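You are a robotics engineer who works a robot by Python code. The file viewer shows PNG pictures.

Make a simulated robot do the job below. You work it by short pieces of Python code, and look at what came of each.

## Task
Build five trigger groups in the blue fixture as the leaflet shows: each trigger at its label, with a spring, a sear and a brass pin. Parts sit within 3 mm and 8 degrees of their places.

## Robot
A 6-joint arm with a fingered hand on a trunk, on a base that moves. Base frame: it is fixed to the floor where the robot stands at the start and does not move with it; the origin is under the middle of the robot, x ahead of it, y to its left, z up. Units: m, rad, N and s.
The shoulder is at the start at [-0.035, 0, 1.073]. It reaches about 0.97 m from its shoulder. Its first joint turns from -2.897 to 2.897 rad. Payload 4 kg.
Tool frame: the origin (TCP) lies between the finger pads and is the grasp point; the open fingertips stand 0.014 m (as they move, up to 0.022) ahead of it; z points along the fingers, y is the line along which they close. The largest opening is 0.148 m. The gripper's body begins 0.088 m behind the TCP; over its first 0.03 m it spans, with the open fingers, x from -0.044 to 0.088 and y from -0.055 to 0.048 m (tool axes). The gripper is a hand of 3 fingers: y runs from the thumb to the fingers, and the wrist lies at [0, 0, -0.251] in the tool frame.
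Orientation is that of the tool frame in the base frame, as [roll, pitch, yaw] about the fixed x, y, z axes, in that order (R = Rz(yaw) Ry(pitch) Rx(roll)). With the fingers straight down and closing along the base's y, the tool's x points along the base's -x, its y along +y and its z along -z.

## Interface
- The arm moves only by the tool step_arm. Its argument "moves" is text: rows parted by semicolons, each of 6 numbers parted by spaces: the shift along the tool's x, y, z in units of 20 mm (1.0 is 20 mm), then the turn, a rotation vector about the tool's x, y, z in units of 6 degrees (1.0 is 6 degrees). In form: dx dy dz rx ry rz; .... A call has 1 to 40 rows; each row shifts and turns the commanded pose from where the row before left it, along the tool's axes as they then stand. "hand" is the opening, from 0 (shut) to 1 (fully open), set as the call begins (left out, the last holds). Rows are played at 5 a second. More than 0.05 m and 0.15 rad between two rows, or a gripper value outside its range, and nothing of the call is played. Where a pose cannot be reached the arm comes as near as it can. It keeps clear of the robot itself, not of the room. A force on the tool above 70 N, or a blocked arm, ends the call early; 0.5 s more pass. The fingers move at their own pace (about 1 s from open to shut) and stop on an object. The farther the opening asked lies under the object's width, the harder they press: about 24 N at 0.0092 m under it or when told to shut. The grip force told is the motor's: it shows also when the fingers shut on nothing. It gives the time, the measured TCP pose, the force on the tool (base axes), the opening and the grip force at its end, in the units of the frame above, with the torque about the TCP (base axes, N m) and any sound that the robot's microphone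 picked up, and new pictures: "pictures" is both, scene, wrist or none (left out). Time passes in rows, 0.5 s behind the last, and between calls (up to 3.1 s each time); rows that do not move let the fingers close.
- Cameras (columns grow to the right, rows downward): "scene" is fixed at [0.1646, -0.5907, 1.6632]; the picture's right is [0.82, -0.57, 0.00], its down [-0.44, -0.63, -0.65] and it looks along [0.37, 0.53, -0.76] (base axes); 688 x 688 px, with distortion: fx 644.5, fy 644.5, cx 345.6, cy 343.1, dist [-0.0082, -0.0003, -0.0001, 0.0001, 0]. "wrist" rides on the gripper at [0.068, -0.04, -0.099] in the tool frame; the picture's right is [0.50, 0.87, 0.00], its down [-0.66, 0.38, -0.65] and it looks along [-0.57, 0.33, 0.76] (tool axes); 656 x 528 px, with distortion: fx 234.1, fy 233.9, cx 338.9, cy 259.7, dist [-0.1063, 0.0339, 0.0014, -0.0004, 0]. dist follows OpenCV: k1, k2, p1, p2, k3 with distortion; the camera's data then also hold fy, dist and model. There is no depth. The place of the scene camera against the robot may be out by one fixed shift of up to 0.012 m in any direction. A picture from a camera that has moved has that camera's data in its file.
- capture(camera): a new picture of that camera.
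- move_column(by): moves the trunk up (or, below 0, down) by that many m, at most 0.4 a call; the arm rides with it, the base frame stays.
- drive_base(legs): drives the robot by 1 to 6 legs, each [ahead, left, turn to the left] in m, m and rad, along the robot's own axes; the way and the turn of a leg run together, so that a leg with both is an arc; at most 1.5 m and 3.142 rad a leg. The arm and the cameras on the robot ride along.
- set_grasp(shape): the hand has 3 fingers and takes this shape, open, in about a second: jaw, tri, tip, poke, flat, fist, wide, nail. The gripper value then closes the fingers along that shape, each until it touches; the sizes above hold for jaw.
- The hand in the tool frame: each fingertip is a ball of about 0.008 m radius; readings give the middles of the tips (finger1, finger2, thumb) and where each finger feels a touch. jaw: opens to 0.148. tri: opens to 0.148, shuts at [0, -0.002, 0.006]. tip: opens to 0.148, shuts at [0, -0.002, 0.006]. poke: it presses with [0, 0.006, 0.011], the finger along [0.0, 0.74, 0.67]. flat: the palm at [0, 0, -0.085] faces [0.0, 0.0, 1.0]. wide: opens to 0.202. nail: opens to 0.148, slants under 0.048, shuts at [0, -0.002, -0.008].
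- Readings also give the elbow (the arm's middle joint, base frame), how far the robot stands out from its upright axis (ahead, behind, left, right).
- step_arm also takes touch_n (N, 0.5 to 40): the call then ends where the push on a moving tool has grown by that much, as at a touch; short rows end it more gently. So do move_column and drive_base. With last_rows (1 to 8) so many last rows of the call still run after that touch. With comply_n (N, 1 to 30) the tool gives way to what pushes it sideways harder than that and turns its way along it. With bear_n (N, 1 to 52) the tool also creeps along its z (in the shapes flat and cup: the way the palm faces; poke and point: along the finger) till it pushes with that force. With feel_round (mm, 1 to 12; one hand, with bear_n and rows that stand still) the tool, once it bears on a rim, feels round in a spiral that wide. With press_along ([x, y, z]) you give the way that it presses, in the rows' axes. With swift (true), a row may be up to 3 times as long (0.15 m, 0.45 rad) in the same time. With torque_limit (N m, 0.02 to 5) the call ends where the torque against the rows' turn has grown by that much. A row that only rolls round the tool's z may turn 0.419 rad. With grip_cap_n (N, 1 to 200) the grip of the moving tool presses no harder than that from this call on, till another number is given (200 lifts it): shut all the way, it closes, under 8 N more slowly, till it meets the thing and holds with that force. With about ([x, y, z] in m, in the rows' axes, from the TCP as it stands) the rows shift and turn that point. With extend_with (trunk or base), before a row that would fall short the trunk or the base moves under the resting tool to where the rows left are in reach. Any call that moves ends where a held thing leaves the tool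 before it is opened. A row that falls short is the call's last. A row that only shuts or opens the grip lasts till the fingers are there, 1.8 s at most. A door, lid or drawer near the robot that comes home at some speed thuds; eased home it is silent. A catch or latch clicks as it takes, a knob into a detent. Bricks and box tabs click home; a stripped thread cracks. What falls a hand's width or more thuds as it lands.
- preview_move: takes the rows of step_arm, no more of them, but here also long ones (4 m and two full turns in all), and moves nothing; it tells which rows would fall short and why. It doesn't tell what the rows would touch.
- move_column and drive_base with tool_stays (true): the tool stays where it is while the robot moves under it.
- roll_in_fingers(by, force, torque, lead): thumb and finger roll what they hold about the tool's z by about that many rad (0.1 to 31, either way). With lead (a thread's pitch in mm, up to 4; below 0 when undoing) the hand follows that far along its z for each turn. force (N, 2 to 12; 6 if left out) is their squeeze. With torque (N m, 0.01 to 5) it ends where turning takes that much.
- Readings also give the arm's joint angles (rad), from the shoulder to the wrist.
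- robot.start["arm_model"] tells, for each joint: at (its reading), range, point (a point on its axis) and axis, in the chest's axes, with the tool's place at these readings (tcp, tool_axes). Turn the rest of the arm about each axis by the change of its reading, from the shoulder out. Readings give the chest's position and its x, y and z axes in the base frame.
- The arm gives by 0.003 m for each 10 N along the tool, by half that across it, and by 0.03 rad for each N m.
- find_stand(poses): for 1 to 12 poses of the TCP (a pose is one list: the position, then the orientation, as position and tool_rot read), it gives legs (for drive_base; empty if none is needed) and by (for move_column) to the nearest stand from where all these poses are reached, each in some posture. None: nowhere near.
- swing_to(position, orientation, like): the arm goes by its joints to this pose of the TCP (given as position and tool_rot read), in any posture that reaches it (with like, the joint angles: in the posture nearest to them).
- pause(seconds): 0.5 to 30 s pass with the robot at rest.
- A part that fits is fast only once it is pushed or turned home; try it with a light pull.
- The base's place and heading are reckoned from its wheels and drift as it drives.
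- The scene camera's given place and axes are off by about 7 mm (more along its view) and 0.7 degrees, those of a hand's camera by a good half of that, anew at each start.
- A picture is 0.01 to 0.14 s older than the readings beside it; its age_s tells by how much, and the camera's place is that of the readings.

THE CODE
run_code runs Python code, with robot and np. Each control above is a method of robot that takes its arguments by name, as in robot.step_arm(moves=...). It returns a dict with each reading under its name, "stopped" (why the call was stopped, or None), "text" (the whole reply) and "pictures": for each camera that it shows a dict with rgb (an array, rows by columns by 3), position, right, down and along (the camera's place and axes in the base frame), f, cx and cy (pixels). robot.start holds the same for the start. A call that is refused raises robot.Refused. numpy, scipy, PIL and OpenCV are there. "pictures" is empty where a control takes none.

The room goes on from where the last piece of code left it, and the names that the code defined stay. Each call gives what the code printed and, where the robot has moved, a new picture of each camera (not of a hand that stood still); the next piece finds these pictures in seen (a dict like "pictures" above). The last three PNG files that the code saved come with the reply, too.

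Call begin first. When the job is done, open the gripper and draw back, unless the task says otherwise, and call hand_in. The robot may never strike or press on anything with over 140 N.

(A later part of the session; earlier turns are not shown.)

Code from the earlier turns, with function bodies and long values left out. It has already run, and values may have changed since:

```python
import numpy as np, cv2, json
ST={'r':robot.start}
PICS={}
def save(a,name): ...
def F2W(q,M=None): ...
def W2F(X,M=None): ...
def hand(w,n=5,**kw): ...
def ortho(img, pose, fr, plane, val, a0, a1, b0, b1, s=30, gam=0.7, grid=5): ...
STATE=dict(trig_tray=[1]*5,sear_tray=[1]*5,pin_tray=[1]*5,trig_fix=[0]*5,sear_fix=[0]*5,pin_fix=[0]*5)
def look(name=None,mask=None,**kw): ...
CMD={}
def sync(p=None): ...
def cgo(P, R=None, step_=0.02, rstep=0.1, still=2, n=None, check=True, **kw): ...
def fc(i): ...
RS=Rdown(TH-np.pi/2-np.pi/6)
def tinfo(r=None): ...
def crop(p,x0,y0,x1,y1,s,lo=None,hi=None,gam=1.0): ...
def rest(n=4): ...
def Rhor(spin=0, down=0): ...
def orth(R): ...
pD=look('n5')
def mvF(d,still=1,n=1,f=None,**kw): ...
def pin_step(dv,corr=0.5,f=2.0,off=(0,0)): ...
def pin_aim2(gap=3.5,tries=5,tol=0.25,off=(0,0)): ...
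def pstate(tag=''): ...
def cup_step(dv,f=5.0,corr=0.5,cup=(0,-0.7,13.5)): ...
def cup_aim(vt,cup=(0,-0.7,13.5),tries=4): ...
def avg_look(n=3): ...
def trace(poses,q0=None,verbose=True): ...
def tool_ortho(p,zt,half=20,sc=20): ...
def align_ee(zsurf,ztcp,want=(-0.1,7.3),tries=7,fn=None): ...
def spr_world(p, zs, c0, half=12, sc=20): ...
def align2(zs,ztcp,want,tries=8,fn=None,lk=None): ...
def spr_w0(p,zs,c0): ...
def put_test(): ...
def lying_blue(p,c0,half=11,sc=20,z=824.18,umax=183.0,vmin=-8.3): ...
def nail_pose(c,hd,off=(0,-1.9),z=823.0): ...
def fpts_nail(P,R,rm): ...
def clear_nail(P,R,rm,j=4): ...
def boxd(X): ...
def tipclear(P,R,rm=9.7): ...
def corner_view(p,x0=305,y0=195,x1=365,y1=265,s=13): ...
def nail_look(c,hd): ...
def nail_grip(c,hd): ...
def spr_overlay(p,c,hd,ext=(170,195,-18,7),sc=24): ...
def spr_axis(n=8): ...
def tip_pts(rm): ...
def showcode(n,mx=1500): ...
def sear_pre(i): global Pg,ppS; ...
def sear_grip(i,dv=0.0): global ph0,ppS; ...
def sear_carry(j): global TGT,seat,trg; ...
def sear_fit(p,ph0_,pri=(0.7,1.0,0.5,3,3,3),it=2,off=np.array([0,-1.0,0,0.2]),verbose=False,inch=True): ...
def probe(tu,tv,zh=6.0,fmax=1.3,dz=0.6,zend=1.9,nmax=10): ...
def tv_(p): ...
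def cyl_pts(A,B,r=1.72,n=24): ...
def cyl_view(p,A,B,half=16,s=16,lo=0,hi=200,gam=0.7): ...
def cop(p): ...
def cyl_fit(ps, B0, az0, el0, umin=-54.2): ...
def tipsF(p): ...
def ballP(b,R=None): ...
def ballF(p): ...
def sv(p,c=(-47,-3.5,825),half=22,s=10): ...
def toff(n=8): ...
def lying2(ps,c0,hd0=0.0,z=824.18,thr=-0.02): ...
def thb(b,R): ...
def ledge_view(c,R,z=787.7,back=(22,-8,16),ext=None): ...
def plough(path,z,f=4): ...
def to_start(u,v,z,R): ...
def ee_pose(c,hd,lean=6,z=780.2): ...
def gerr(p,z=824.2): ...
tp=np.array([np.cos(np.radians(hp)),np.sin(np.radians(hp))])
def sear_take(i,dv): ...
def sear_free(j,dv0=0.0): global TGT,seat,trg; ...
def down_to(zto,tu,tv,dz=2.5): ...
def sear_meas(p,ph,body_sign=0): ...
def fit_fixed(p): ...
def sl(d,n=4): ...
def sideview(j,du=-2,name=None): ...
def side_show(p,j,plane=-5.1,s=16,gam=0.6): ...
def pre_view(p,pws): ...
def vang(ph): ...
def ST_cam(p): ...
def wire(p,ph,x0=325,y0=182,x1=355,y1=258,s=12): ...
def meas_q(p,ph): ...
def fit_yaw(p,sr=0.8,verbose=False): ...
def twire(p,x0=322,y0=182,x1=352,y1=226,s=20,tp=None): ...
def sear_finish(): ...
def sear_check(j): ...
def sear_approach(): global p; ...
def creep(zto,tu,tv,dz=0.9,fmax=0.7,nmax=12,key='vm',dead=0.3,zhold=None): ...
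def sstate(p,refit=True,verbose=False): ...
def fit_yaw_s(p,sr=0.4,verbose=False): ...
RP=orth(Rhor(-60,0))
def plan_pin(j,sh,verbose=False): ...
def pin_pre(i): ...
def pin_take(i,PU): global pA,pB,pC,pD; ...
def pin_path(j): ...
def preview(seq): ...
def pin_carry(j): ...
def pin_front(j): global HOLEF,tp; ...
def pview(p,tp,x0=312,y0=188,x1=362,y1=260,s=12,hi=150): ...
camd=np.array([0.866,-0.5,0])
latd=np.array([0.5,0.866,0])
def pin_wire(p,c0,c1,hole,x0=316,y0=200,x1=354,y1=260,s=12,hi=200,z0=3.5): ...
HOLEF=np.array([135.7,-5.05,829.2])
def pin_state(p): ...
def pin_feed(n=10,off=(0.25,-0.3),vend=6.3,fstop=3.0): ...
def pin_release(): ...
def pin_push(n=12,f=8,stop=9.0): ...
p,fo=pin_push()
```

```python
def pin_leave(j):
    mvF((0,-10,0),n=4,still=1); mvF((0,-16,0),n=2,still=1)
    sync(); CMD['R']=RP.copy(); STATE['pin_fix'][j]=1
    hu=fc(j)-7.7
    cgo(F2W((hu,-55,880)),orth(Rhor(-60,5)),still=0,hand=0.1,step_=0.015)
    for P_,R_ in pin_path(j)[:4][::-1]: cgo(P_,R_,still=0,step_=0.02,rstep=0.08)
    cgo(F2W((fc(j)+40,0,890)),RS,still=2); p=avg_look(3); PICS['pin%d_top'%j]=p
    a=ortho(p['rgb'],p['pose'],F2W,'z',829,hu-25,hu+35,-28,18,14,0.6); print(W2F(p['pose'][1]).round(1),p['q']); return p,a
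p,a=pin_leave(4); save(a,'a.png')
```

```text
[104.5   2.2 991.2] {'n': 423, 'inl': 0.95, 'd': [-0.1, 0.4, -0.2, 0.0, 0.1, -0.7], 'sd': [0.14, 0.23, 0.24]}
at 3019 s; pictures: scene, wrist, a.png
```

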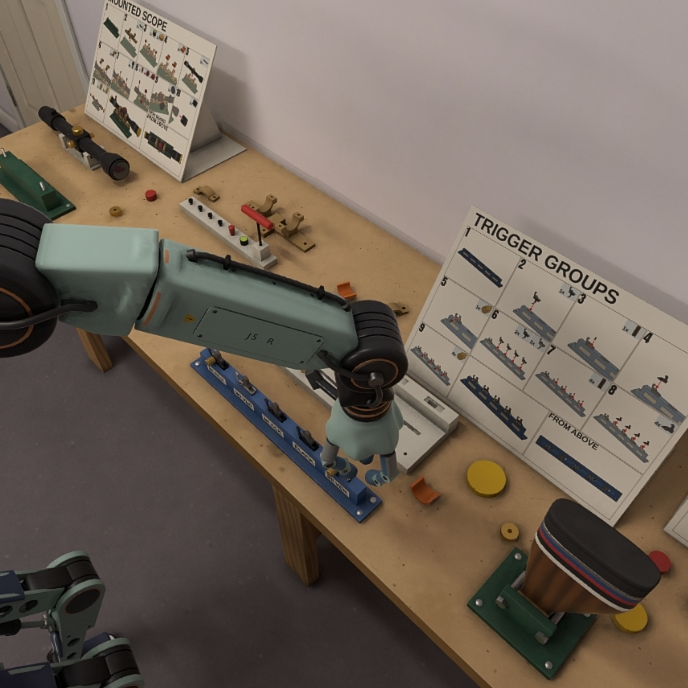

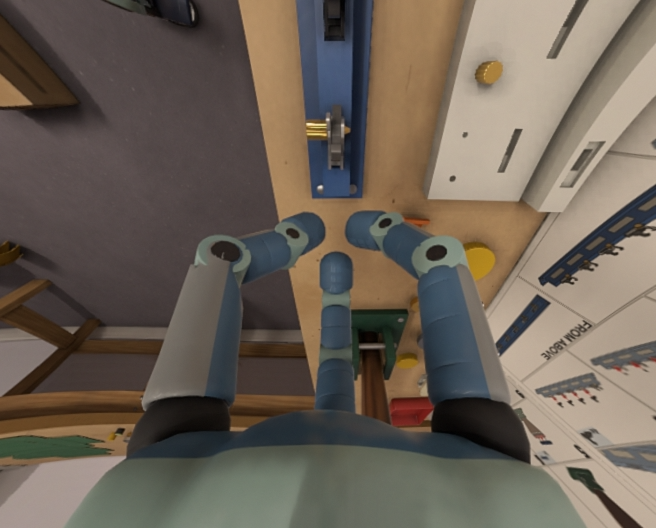

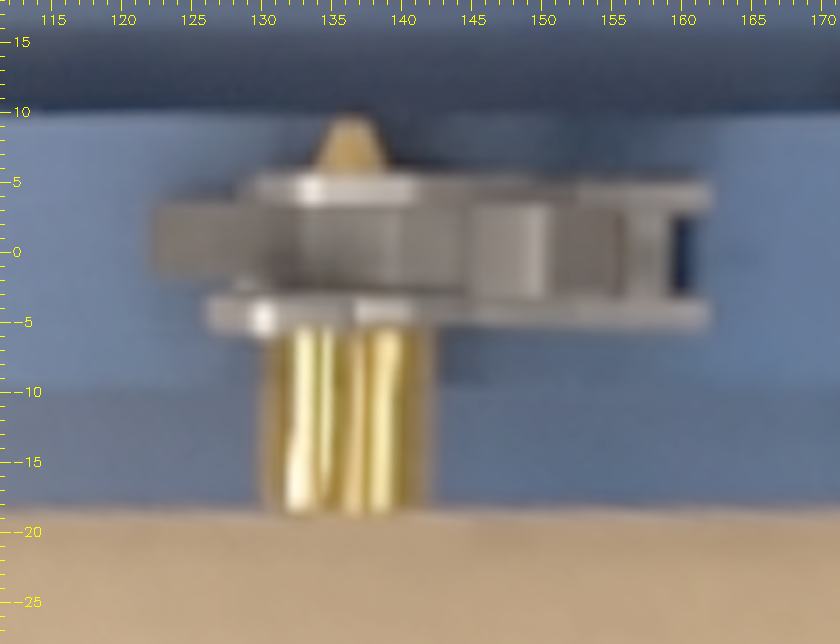

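```python
x1,x2=pin_pre(3)
seq=[(np.r_[CMD['P'][:2],0.91],RS)]+pin_path(3)+[(F2W((fc(3)-7.7,-60,829)),RP),(F2W((fc(3)-7.7,-25,829)),RP)]
trace([(CMD['P'],CMD['R'])]+seq); preview(seq)
```

```text
[149.3  19.5 861. ] {'n': 296, 'inl': 0.86, 'd': [0.9, -0.2, 0.7, -0.0, -0.1, -0.2], 'sd': [0.15, 0.18, 0.13]} [98.78 18.17  5.55] [99.0514 18.    ]
[ 97.9  17.8 836.2] {'n': 314, 'inl': 0.84, 'd': [0.1, 1.2, 0.5, 0.7, 0.0, -0.1], 'sd': [0.12, 0.16, 0.1]} [98.42 18.    5.53]
[104. 101. 910.] [0.23 0.83 0.   0.93 0.04 1.22 0.11] min|q6| 1.13 True
[ 64.  10. 930.] [0.24 0.47 0.   1.57 0.1  0.86 0.3 ] min|q6| 0.86 True
[ 64.   0. 930.] [ 0.33  0.32  0.    1.92  0.66  0.43 -0.01] min|q6| 0.43 True
[ 64. -15. 925.] [ 0.43  0.31  0.    2.2   2.    0.52 -1.41] min|q6| 0.36 True
[ 64. -35. 910.] [ 0.52  0.49  0.    2.37  2.37  1.09 -1.92] min|q6| 0.64 True
[ 64. -48. 880.] [ 0.56  0.84  0.    2.32  2.4   1.67 -2.14] min|q6| 1.24 True
[ 64. -50. 855.] [ 0.56  0.98  0.    2.25  2.39  1.81 -2.19] min|q6| 1.74 True
[ 64. -60. 829.] [ 0.57  1.07  0.    2.22  2.37  1.84 -2.23] min|q6| 1.82 True
[ 64. -25. 829.] [ 0.5   1.05  0.    2.15  2.45  1.78 -2.16] min|q6| 1.78 True
19 every row is in reach
fingertips at the last pose, as now bent (base frame): [[0.39, -0.128, 0.849], [0.393, -0.145, 0.819], [0.387, -0.111, 0.819]]
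at 3024 s; pictures: scene, wrist, a.png
```

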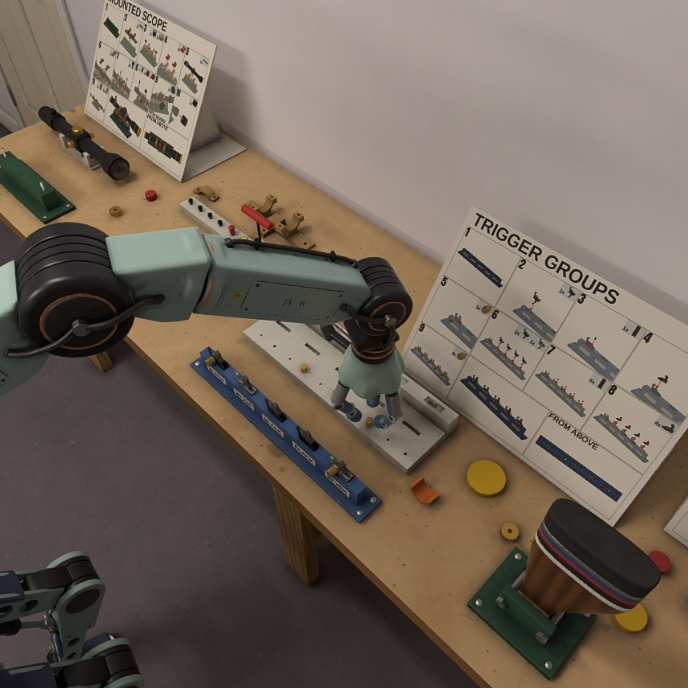

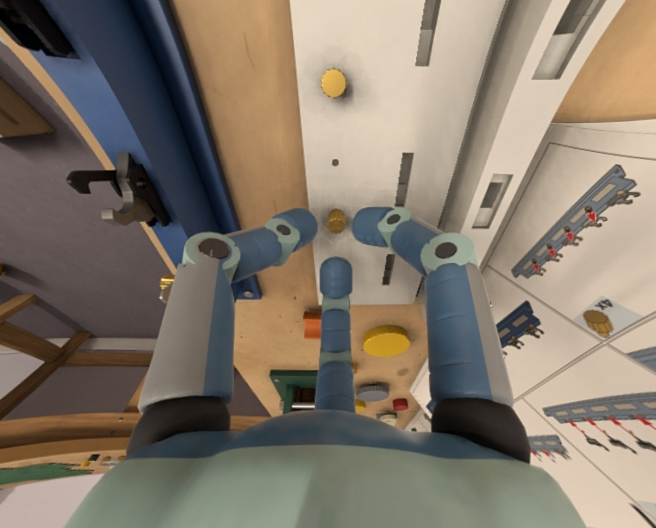

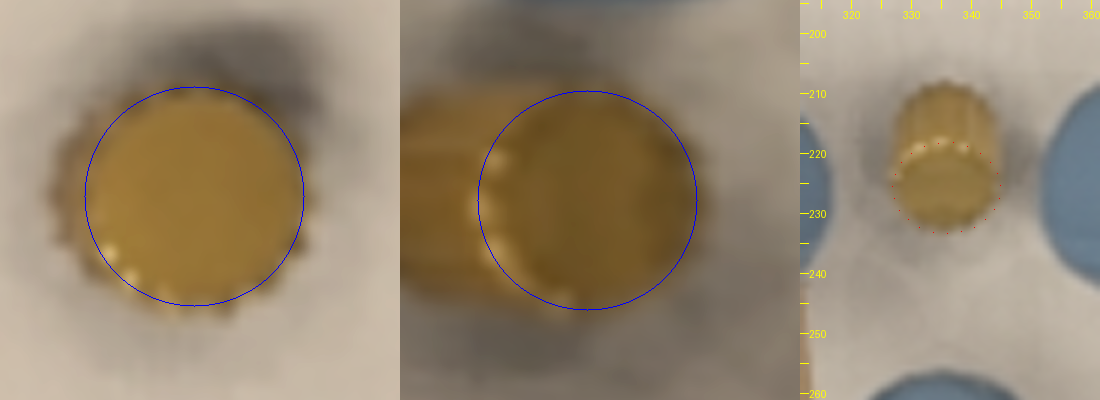

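```python
pin_take(3,(98.85,17.95))
```

```text
t 3027.8 p [0.515, -0.1471, 0.8132] rot [3.141, -0.004, 1.22] F [0.32, -0.14, 0.79] T [-0.02, 0.02, 0.0] w 0.0232 gf 0.0 stop stopped in row 7: the force on the tool changed by as much as was asked; the commanded pose now lies on the row's line, as far along as the tool got {'stopped in row 7': "the force on the tool changed by as much as was asked; the commanded pose now lies on the row's line, as far along as the tool got"}
touch
  e [ 0.59  0.25 -0.23] [ 3.   2.5 -3.2] 0.84 [0.03, -0.06, -0.12]
  e [-0.49 -0.44 -0.13] [ 3.   1.3 -2.6] 0.83 [-0.2, 0.41, 0.5]
[ 98.37  17.51 813.07] t 3029.1 r [19.9 20.3 19.8] w 23.2 gf 0.0 touch None
t 3031.1 r [11.9 11.9 12.8] w 7.7 gf 5.7 touch [[5.5, 3.2, 6.1], [-4.9, 2.8, 6.2], [-0.5, -6.9, 6.1]]
[ 98.52  17.5  813.02]
True t 3032.1 r [11.9 12.6 12.8] w 7.7 gf 4.3 touch [[4.7, 3.3, 6.4], [-4.9, 2.7, 5.8], [0.4, -5.1, 6.0]]
True t 3033.3 r [11.9 12.6 12.8] w 7.7 gf 4.6 touch [[5.1, 2.8, 5.9], [-5.5, 3.1, 6.0], [-0.6, -5.3, 5.9]]
t 3034.4 r [11.9 12.6 12.8] w 7.7 gf 5.0 touch [[5.6, 3.2, 6.0], [-4.8, 2.8, 5.9], [0.1, -5.9, 6.2]]
at 3034 s; pictures: scene, wrist, a.png
```

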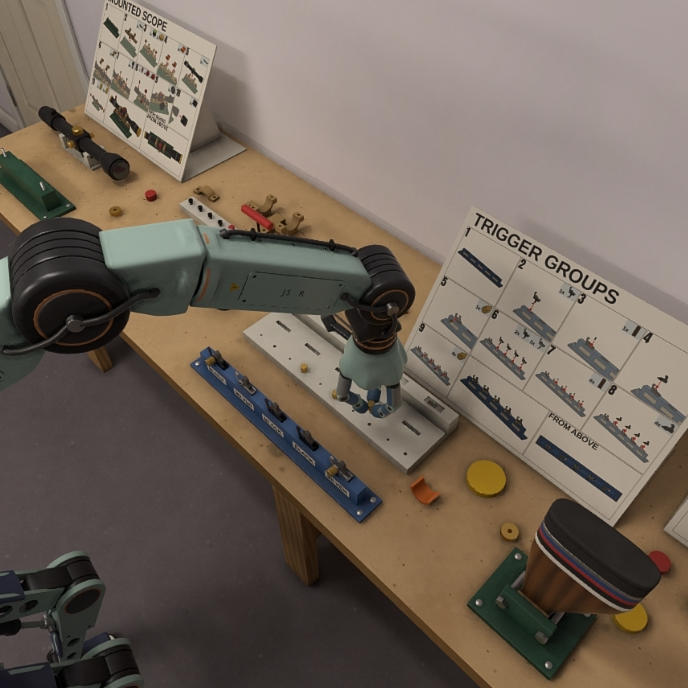

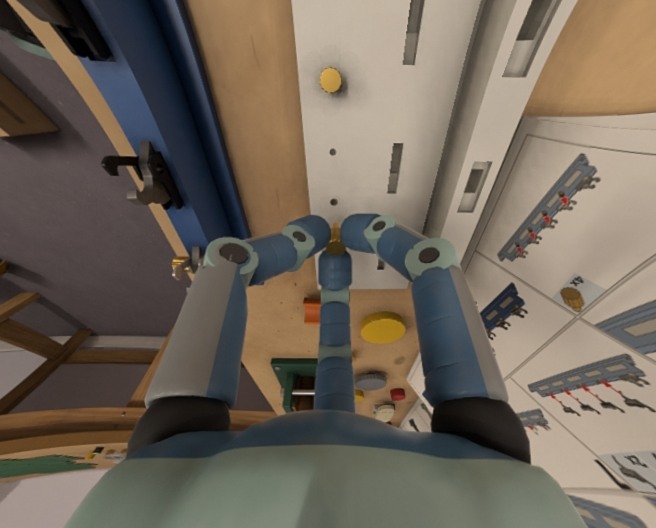

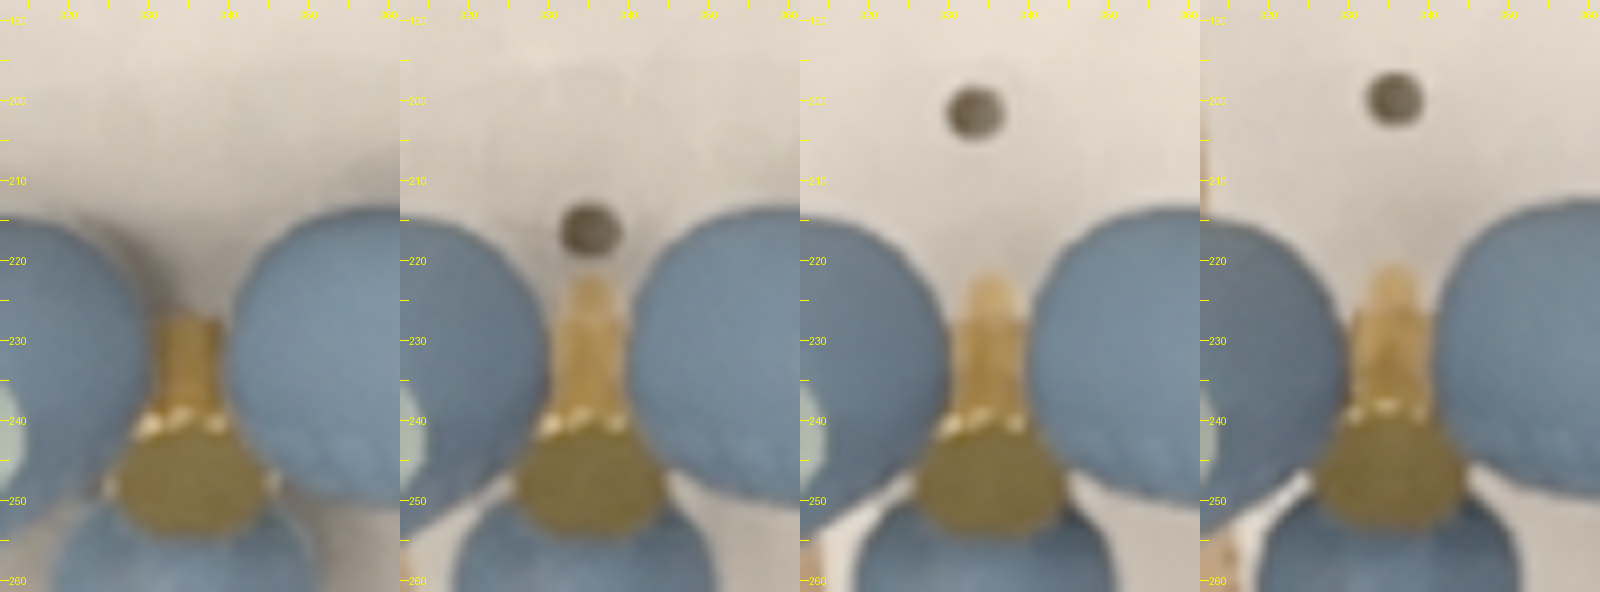

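```python
p=pin_carry(3); p=pin_front(3)
save(np.hstack([crop(p,316,200,354,260,12,gam=0.5,lo=0,hi=120),pin_wire(p,(0,0),(0,0),HOLEF,hi=120),pin_wire(pD,(0,0),(0,0),None,hi=230)]),'a.png'); save(pview(p,tp,hi=100),'b.png')
```

```text
[ 63.6  -51.12 854.1 ] {'n': 588, 'inl': 0.88, 'd': [-0.8, 0.0, -0.1, 0.8, -0.5, -0.9], 'sd': [0.25, 0.17, 0.22]} [-0.   1.1  1.8] t 3046.1 r [11.9 12.1 11.6] w 8.3 gf 4.4 touch [[5.8, 2.0, 6.1], [-4.7, 3.7, 6.4], [-0.9, -6.3, 5.9]] [0.553, 0.983, 0.0, 2.25, 2.388, 1.803, -2.185]
[ 63.83 -47.05 829.35] {'n': 467, 'inl': 0.88, 'd': [-0.6, 1.0, -1.0, -0.0, -1.4, 0.2], 'sd': [0.22, 0.14, 0.15]} [0.5 1.7 1.5] t 3047.7 r [11.9 12.1 11.6] w 8.3 gf 5.0 touch [[6.1, 1.6, 5.8], [-4.6, 2.9, 5.4], [-1.5, -6.1, 5.4]]
{'d': array([-0.5 ,  0.03,  0.03, -0.03,  0.01, -0.07]), 'sd': array([0.19, 0.24, 0.14, 0.39, 0.36, 0.58]), 'sc': 117.7, 'n': 266, 'inl': 0.52} [ 63.87  -4.8  829.11] nominal [ 64.02  -4.85 829.01] [-0.2  0.4  0.1]
tip [ 63.79 -19.55 829.47] HOLEF [ 63.82  -4.8  829.16]
at 3048 s; pictures: scene, wrist, a.png, b.png
```

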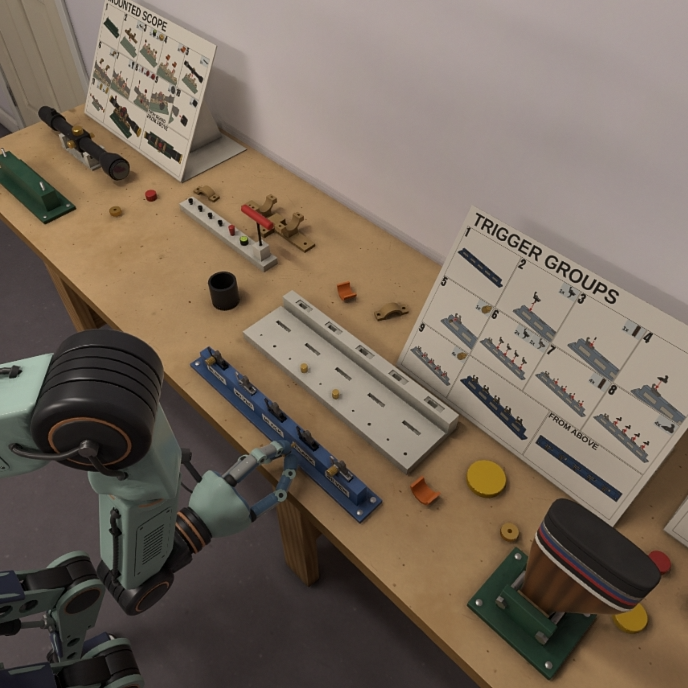

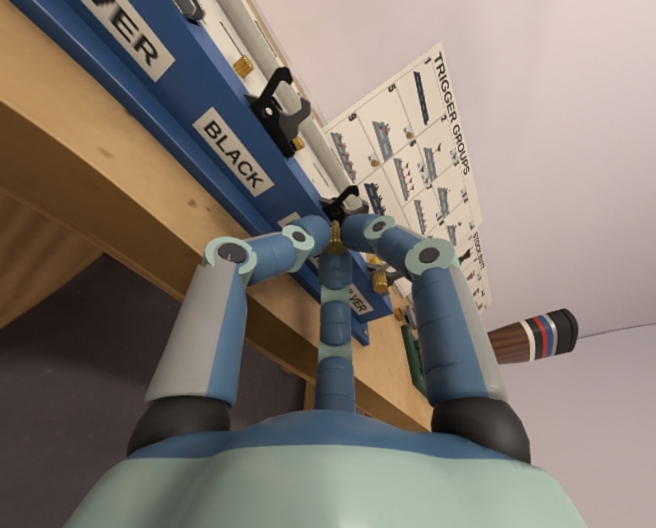

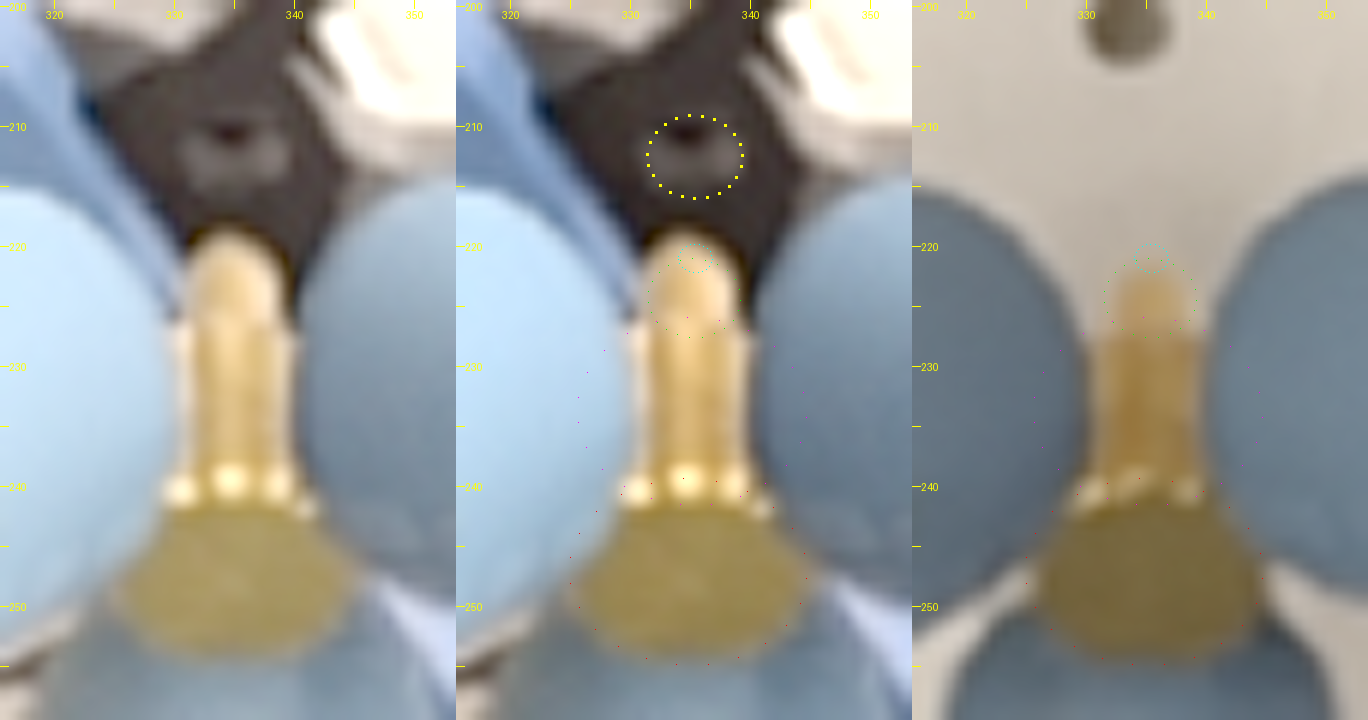

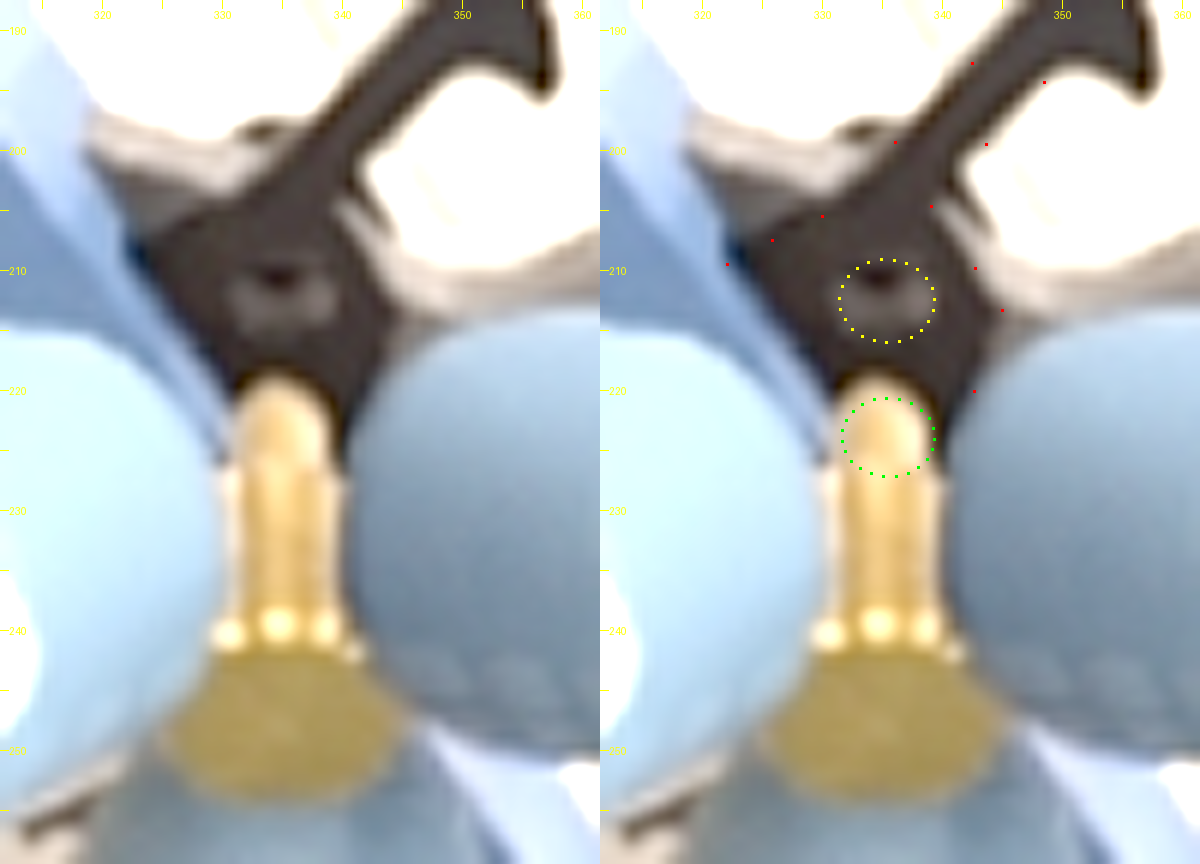

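```python
PINT=0.1*camd-0.25*latd+np.array([0,0,27.5]); HOLEF=np.array([63.67,-4.9,828.92])
p,e=pin_aim2(6.0,off=(0.25,-0.3),tol=0.35); p=avg_look(2); print(pin_state(p).round(2),p['q'])
save(np.hstack([crop(p,316,200,354,260,12,gam=0.5,lo=0,hi=120),pin_wire(p,(0,0),(0.1,-0.25),HOLEF,hi=150)]),'b.png')
p,x,fo=pin_feed(n=11,vend=5.7)
```

```text
aimed [ 0.07 -0.32 -0.11]
[ 0.18 -5.67 -0.19] {'n': 472, 'inl': 0.85, 'd': [-0.3, 1.8, -0.6, 0.5, -1.0, -0.5], 'sd': [0.23, 0.13, 0.14]}
free tip-hole [-0.64 -5.12  0.01] F [-0.22  0.09 -0.09] w 0.0084 [0.0065 0.006  0.0053]
free tip-hole [ 0.07 -2.86 -0.14] F [ 0.07  0.11 -0.34] w 0.0084 [0.006  0.0062 0.0057]
free tip-hole [ 1.08 -1.67 -0.36] F [-0.28 -0.3   0.09] w 0.0081 [0.0054 0.0066 0.0062]
free tip-hole [ 1.13 -0.38 -0.37] F [-0.21 -0.58  0.22] w 0.0082 [0.0062 0.0055 0.006 ]
free tip-hole [ 0.24  0.28 -0.22] F [ 0.84 -0.67  0.2 ] w 0.0082 [0.0059 0.0063 0.0063]
free tip-hole [ 0.42  1.99 -0.24] F [ 0.2  -1.72  0.24] w 0.0086 [0.0061 0.0058 0.0065]
free tip-hole [-0.11  3.74 -0.13] F [ 0.57 -2.    0.05] w 0.0087 [0.0059 0.006  0.0045]
free tip-hole [ 0.01  5.02 -0.61] F [-0.08 -2.16  0.59] w 0.0086 [0.0059 0.0056 0.0055]
free tip-hole [ 0.68  5.73 -0.34] F [-0.54 -3.98  0.62] w 0.0086 [0.0056 0.0051 0.0055]
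t 3064.7 r [12.  11.7 10.7] w 8.6 gf 5.0 touch [[5.9, 0.8, 5.6], [-4.4, 3.1, 5.1], [-1.7, -6.4, 5.5]] TCP [ 64.64 -26.67 828.72]
at 3065 s; pictures: scene, wrist, b.png, a.png
```

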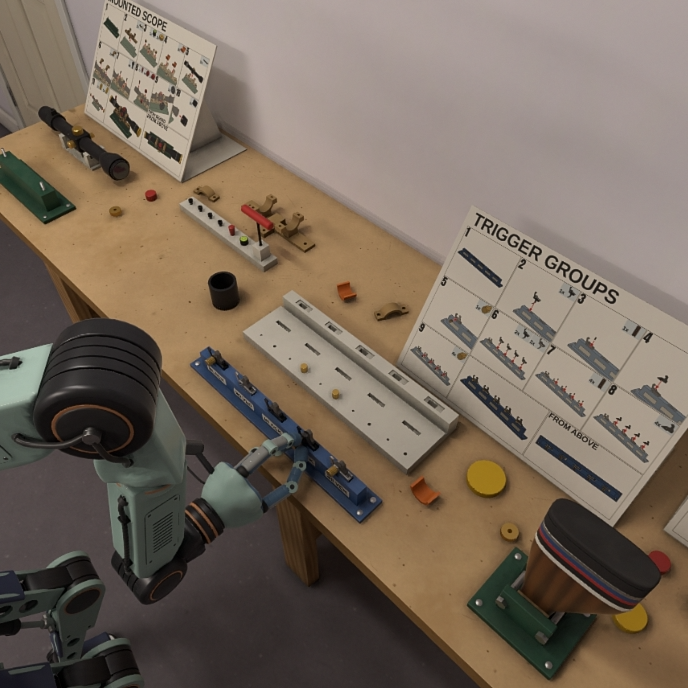

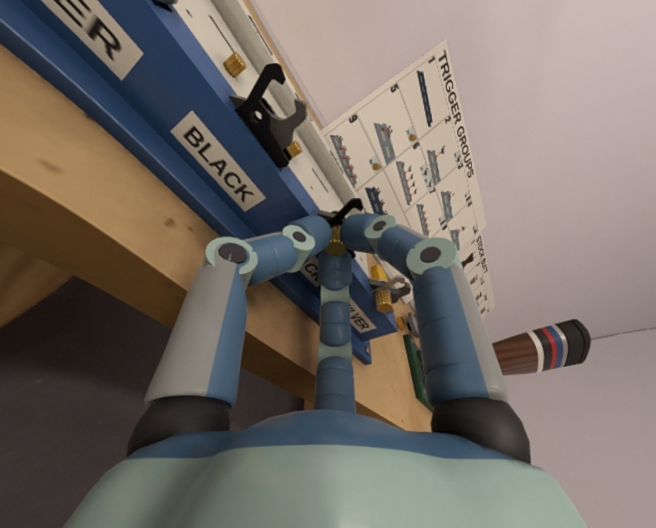

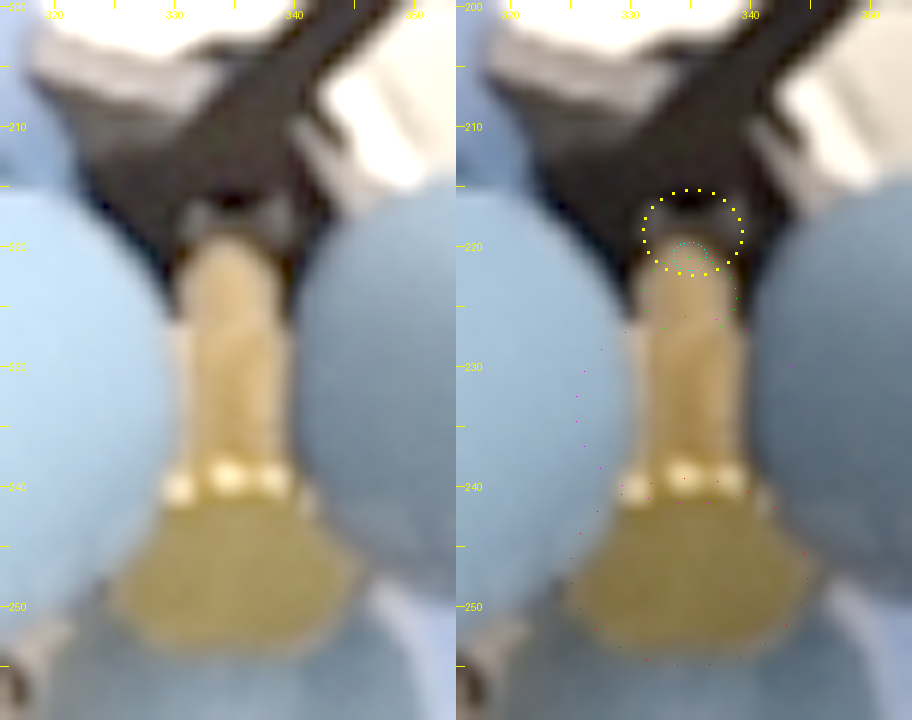

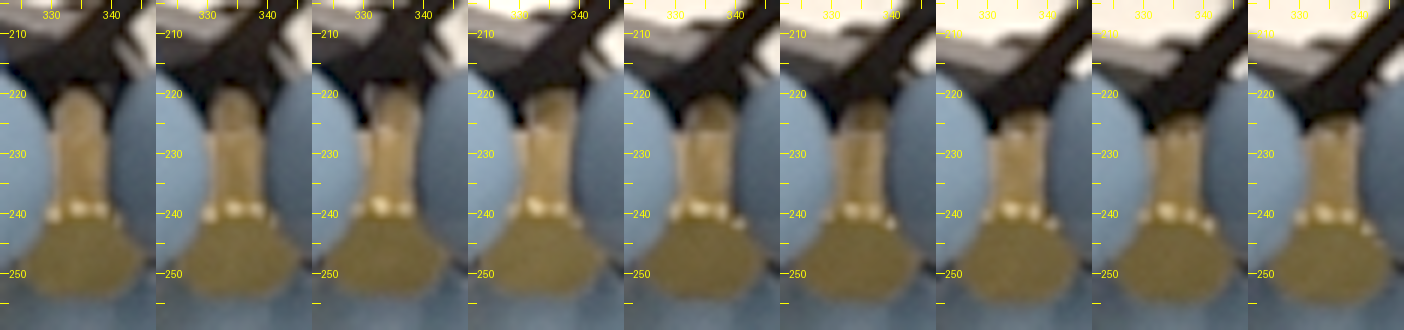

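```python
p=pin_release()
```

```text
eased TCP [ 63.96 -26.78 828.78] tip-hole [ 0.03  5.62 -0.3 ] F [ 0.32 -2.16  0.17] w 0.0087 touch [[0.0058, 0.0022, 0.006], [-0.0051, 0.0029, 0.0068], [-0.0013, -0.0066, 0.0051]]
t 3067.8 r [13.7 13.1 11.8] w 10.8 gf 0.0 touch [[5.9, 2.7, 6.1], [-5.5, 4.1, 8.0], [-0.9, -5.8, 5.0]] None
t 3068.8 r [13.6 13.8 13.2] w 13.4 gf 0.0 touch [None, [-7.7, 5.3, 12.9], None] None
open TCP [ 63.86 -26.07 828.65] tip-hole [-0.07  6.33 -0.43] F [-0.01 -0.41  0.11] w 0.0138 touch [None, None, [-0.0017, -0.0118, 0.011]]
back TCP [ 63.59 -47.7  829.37] tip-hole [ -0.35 -15.3    0.27] F [-0.3  -0.23  0.  ] w 0.0148 touch None
at 3073 s; pictures: scene, wrist, a.png
```

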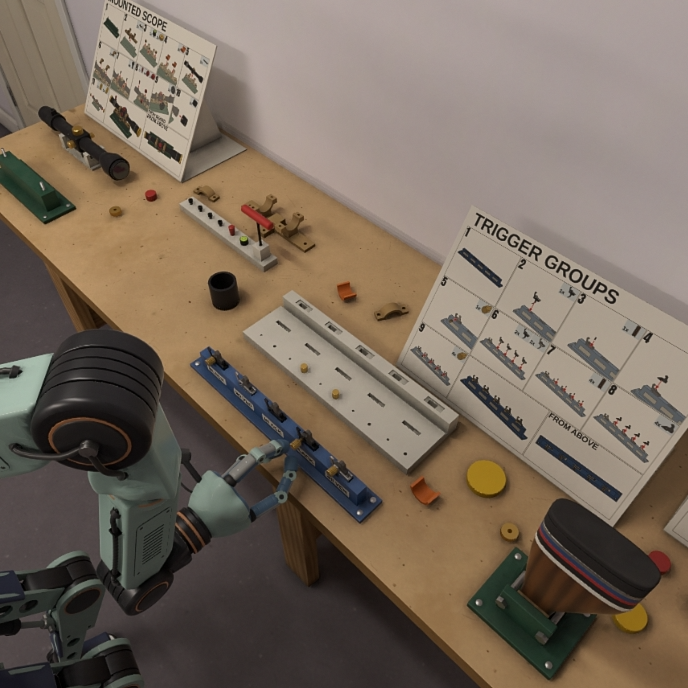

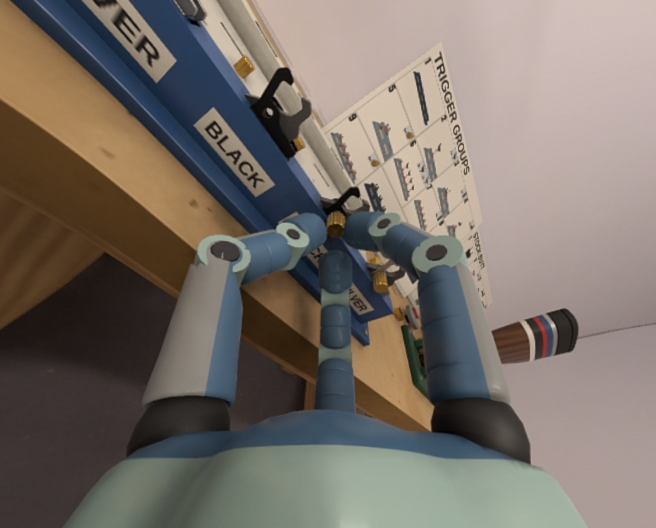

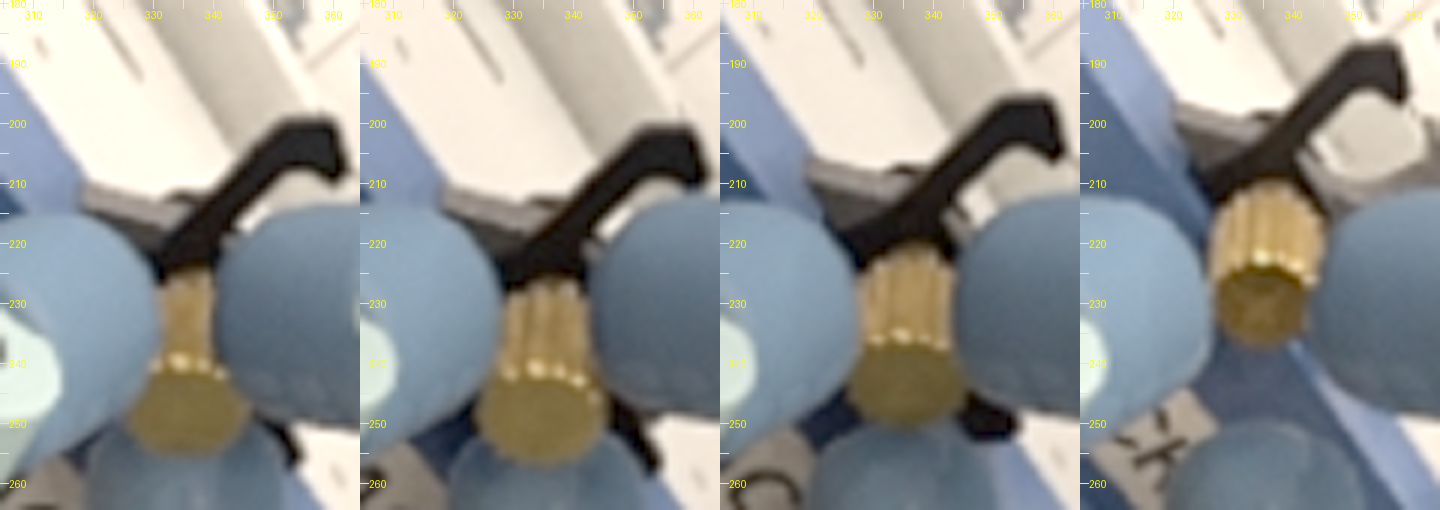

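```python
hand(0.0,6,grip_cap_n=12); print(tinfo())
cup_aim(-42.5)
p,fo=pin_push(n=13)
save(crop(p,300,165,380,265,7,gam=0.6,lo=0,hi=200),'a.png')
```

```text
t 3074.6 r [7.1 6.4 5.1] w 0.0 gf 12.2 touch None
aim [-0.22 -1.17 -0.13]
free cup-hole [ -0.5  -22.7    0.35] TCPv -41.1 F [-0.11 -0.35 -0.06] w 0.0 None
free cup-hole [ -0.37 -21.97   0.31] TCPv -40.37 F [ 0.55 -2.29 -0.05] w 0.0 None
free cup-hole [ -0.08 -21.77  -0.08] TCPv -40.17 F [ 0.62 -3.44  0.54] w 0.0 None
free cup-hole [  0.05 -21.31   0.06] TCPv -39.71 F [ 0.61 -6.2   0.11] w 0.0 None
free cup-hole [  0.52 -20.48  -0.17] TCPv -38.88 F [ 0.67 -9.67  0.36] w 0.0 None
at 3089 s; pictures: scene, wrist, a.png
```

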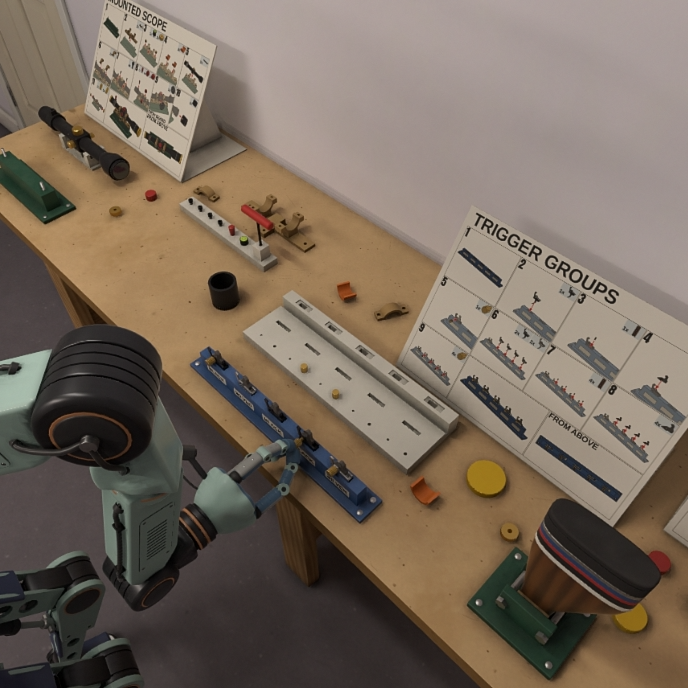

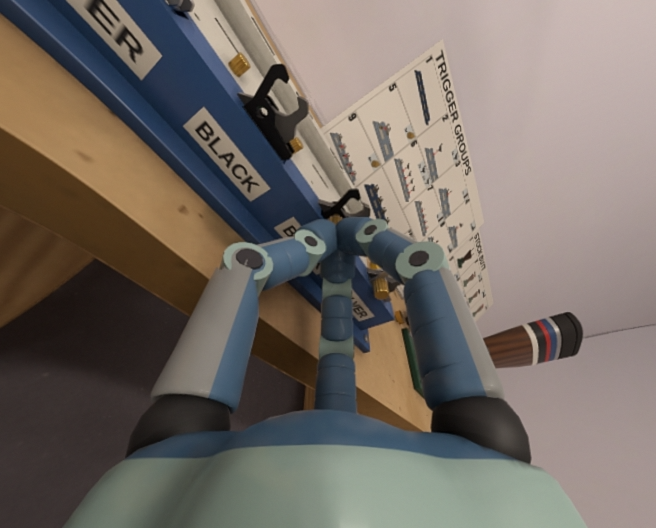

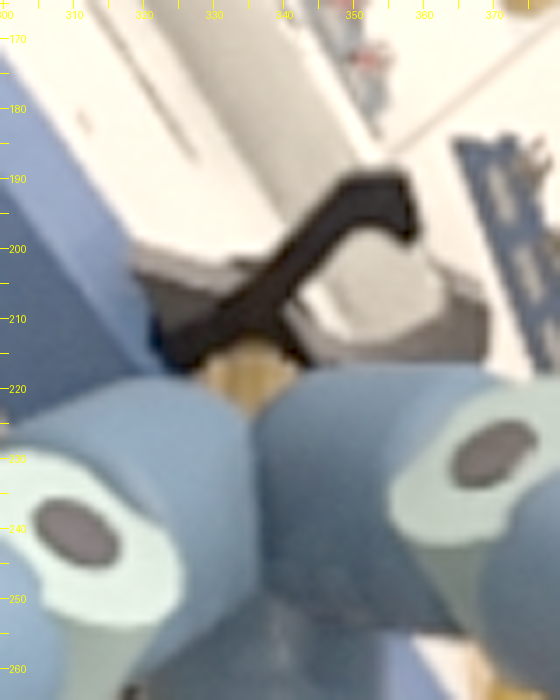

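```python
mvF((0,-7,0),n=3,still=2); print(rest(2))
cup_aim(-41.5)
p,fo=pin_push(n=13)
save(crop(p,300,165,380,265,7,gam=0.6,lo=0,hi=200),'a.png')
```

```text
[-0.11 -0.06  0.02]
aim [-0.21 -0.2  -0.49]
free cup-hole [ -0.41 -22.26  -0.31] TCPv -40.66 F [-0.03  0.02 -0.27] w 0.0 None
free cup-hole [  0.6  -21.17   0.16] TCPv -39.57 F [-0.3  -1.01  0.26] w 0.0 None
free cup-hole [  0.19 -20.85   0.39] TCPv -39.24 F [ 0.94 -4.69  0.09] w 0.0 None
free cup-hole [ -0.13 -20.84  -0.28] TCPv -39.24 F [ 1.27 -5.52  0.5 ] w 0.0 None
free cup-hole [ -0.41 -19.76  -0.39] TCPv -38.16 F [ 0.9  -8.14  0.66] w 0.0 None
free cup-hole [  0.48 -18.95  -0.36] TCPv -37.35 F [ 1.45 -9.17  0.45] w 0.0 None
at 3104 s; pictures: scene, wrist, a.png
```

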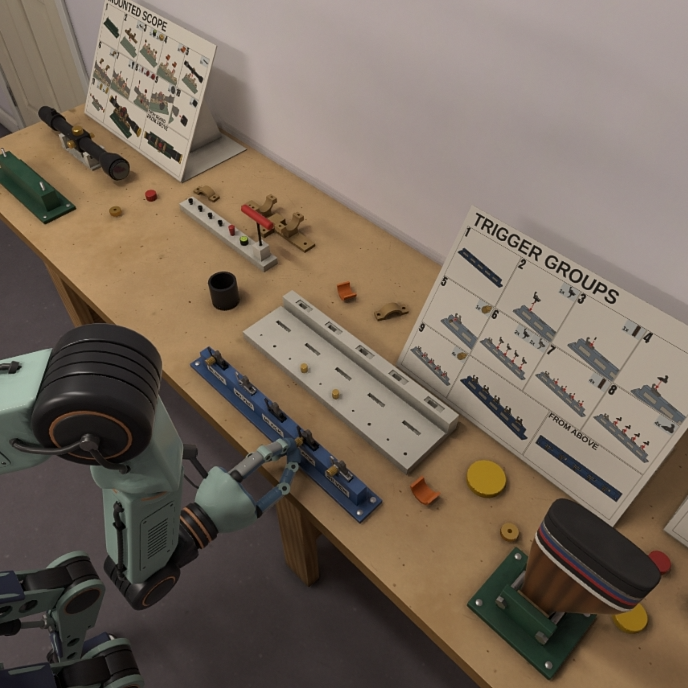

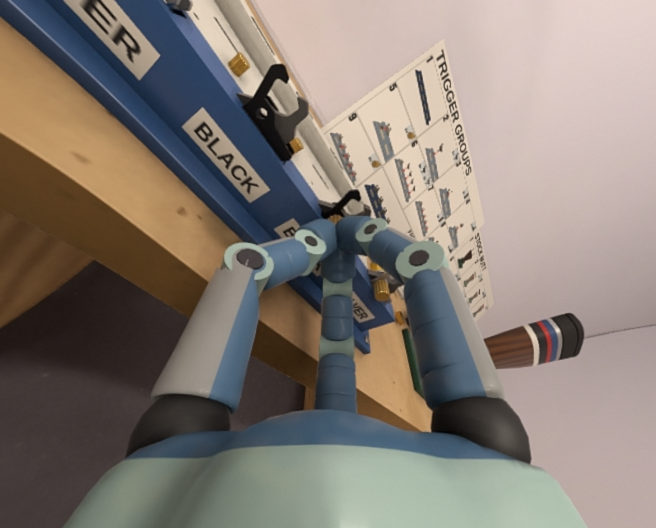

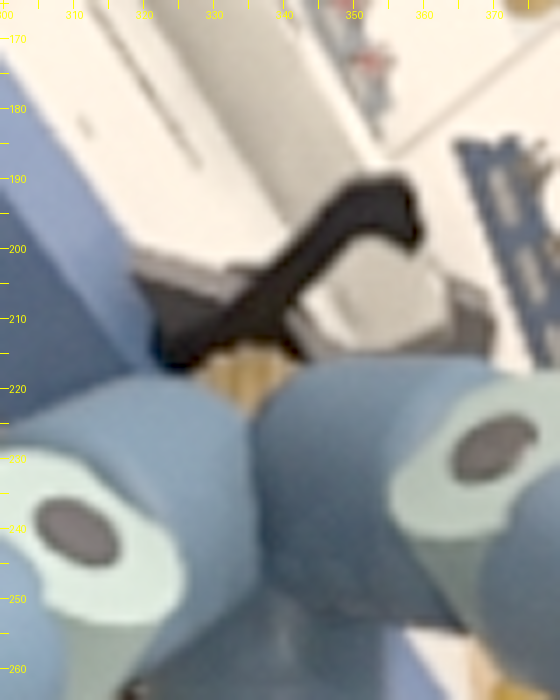

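```python
mvF((0,-6,0),n=3,still=2); print(rest(2))
HOLEF0=HOLEF.copy(); HOLEF=HOLEF+np.array([0.8,0,0.2])
cup_aim(-40.5)
p,fo=pin_push(n=13,stop=10.5)
save(crop(p,300,165,380,265,7,gam=0.6,lo=0,hi=200),'a.png')
```

```text
[0.03 0.11 0.04]
aim [ 0.23 -0.65  0.3 ]
free cup-hole [ -0.27 -20.05   0.67] TCPv -38.45 F [ 0.07  0.17 -0.02] w 0.0 None
free cup-hole [  0.55 -19.78   0.76] TCPv -38.18 F [-0.02 -1.18 -0.1 ] w 0.0 None
free cup-hole [  0.6  -19.39   0.29] TCPv -37.78 F [ 0.6  -5.87 -0.05] w 0.0 None
free cup-hole [  0.32 -18.21  -0.09] TCPv -36.61 F [ 0.52 -5.4   0.34] w 0.0 None
!! HEARD snap 3117.5

free cup-hole [  0.02 -16.84  -0.03] TCPv -35.24 F [ 0.86 -5.56  0.36] w 0.0 None
free cup-hole [  0.02 -15.75  -0.08] TCPv -34.15 F [ 1.09 -6.92  0.45] w 0.0 None
free cup-hole [  0.51 -15.57  -0.75] TCPv -33.97 F [ 0.76 -9.68  1.23] w 0.0 None
free cup-hole [  0.5  -15.38  -0.52] TCPv -33.78 F [  1.01 -11.4    1.07] w 0.0 None
at 3123 s; pictures: scene, wrist, a.png
```

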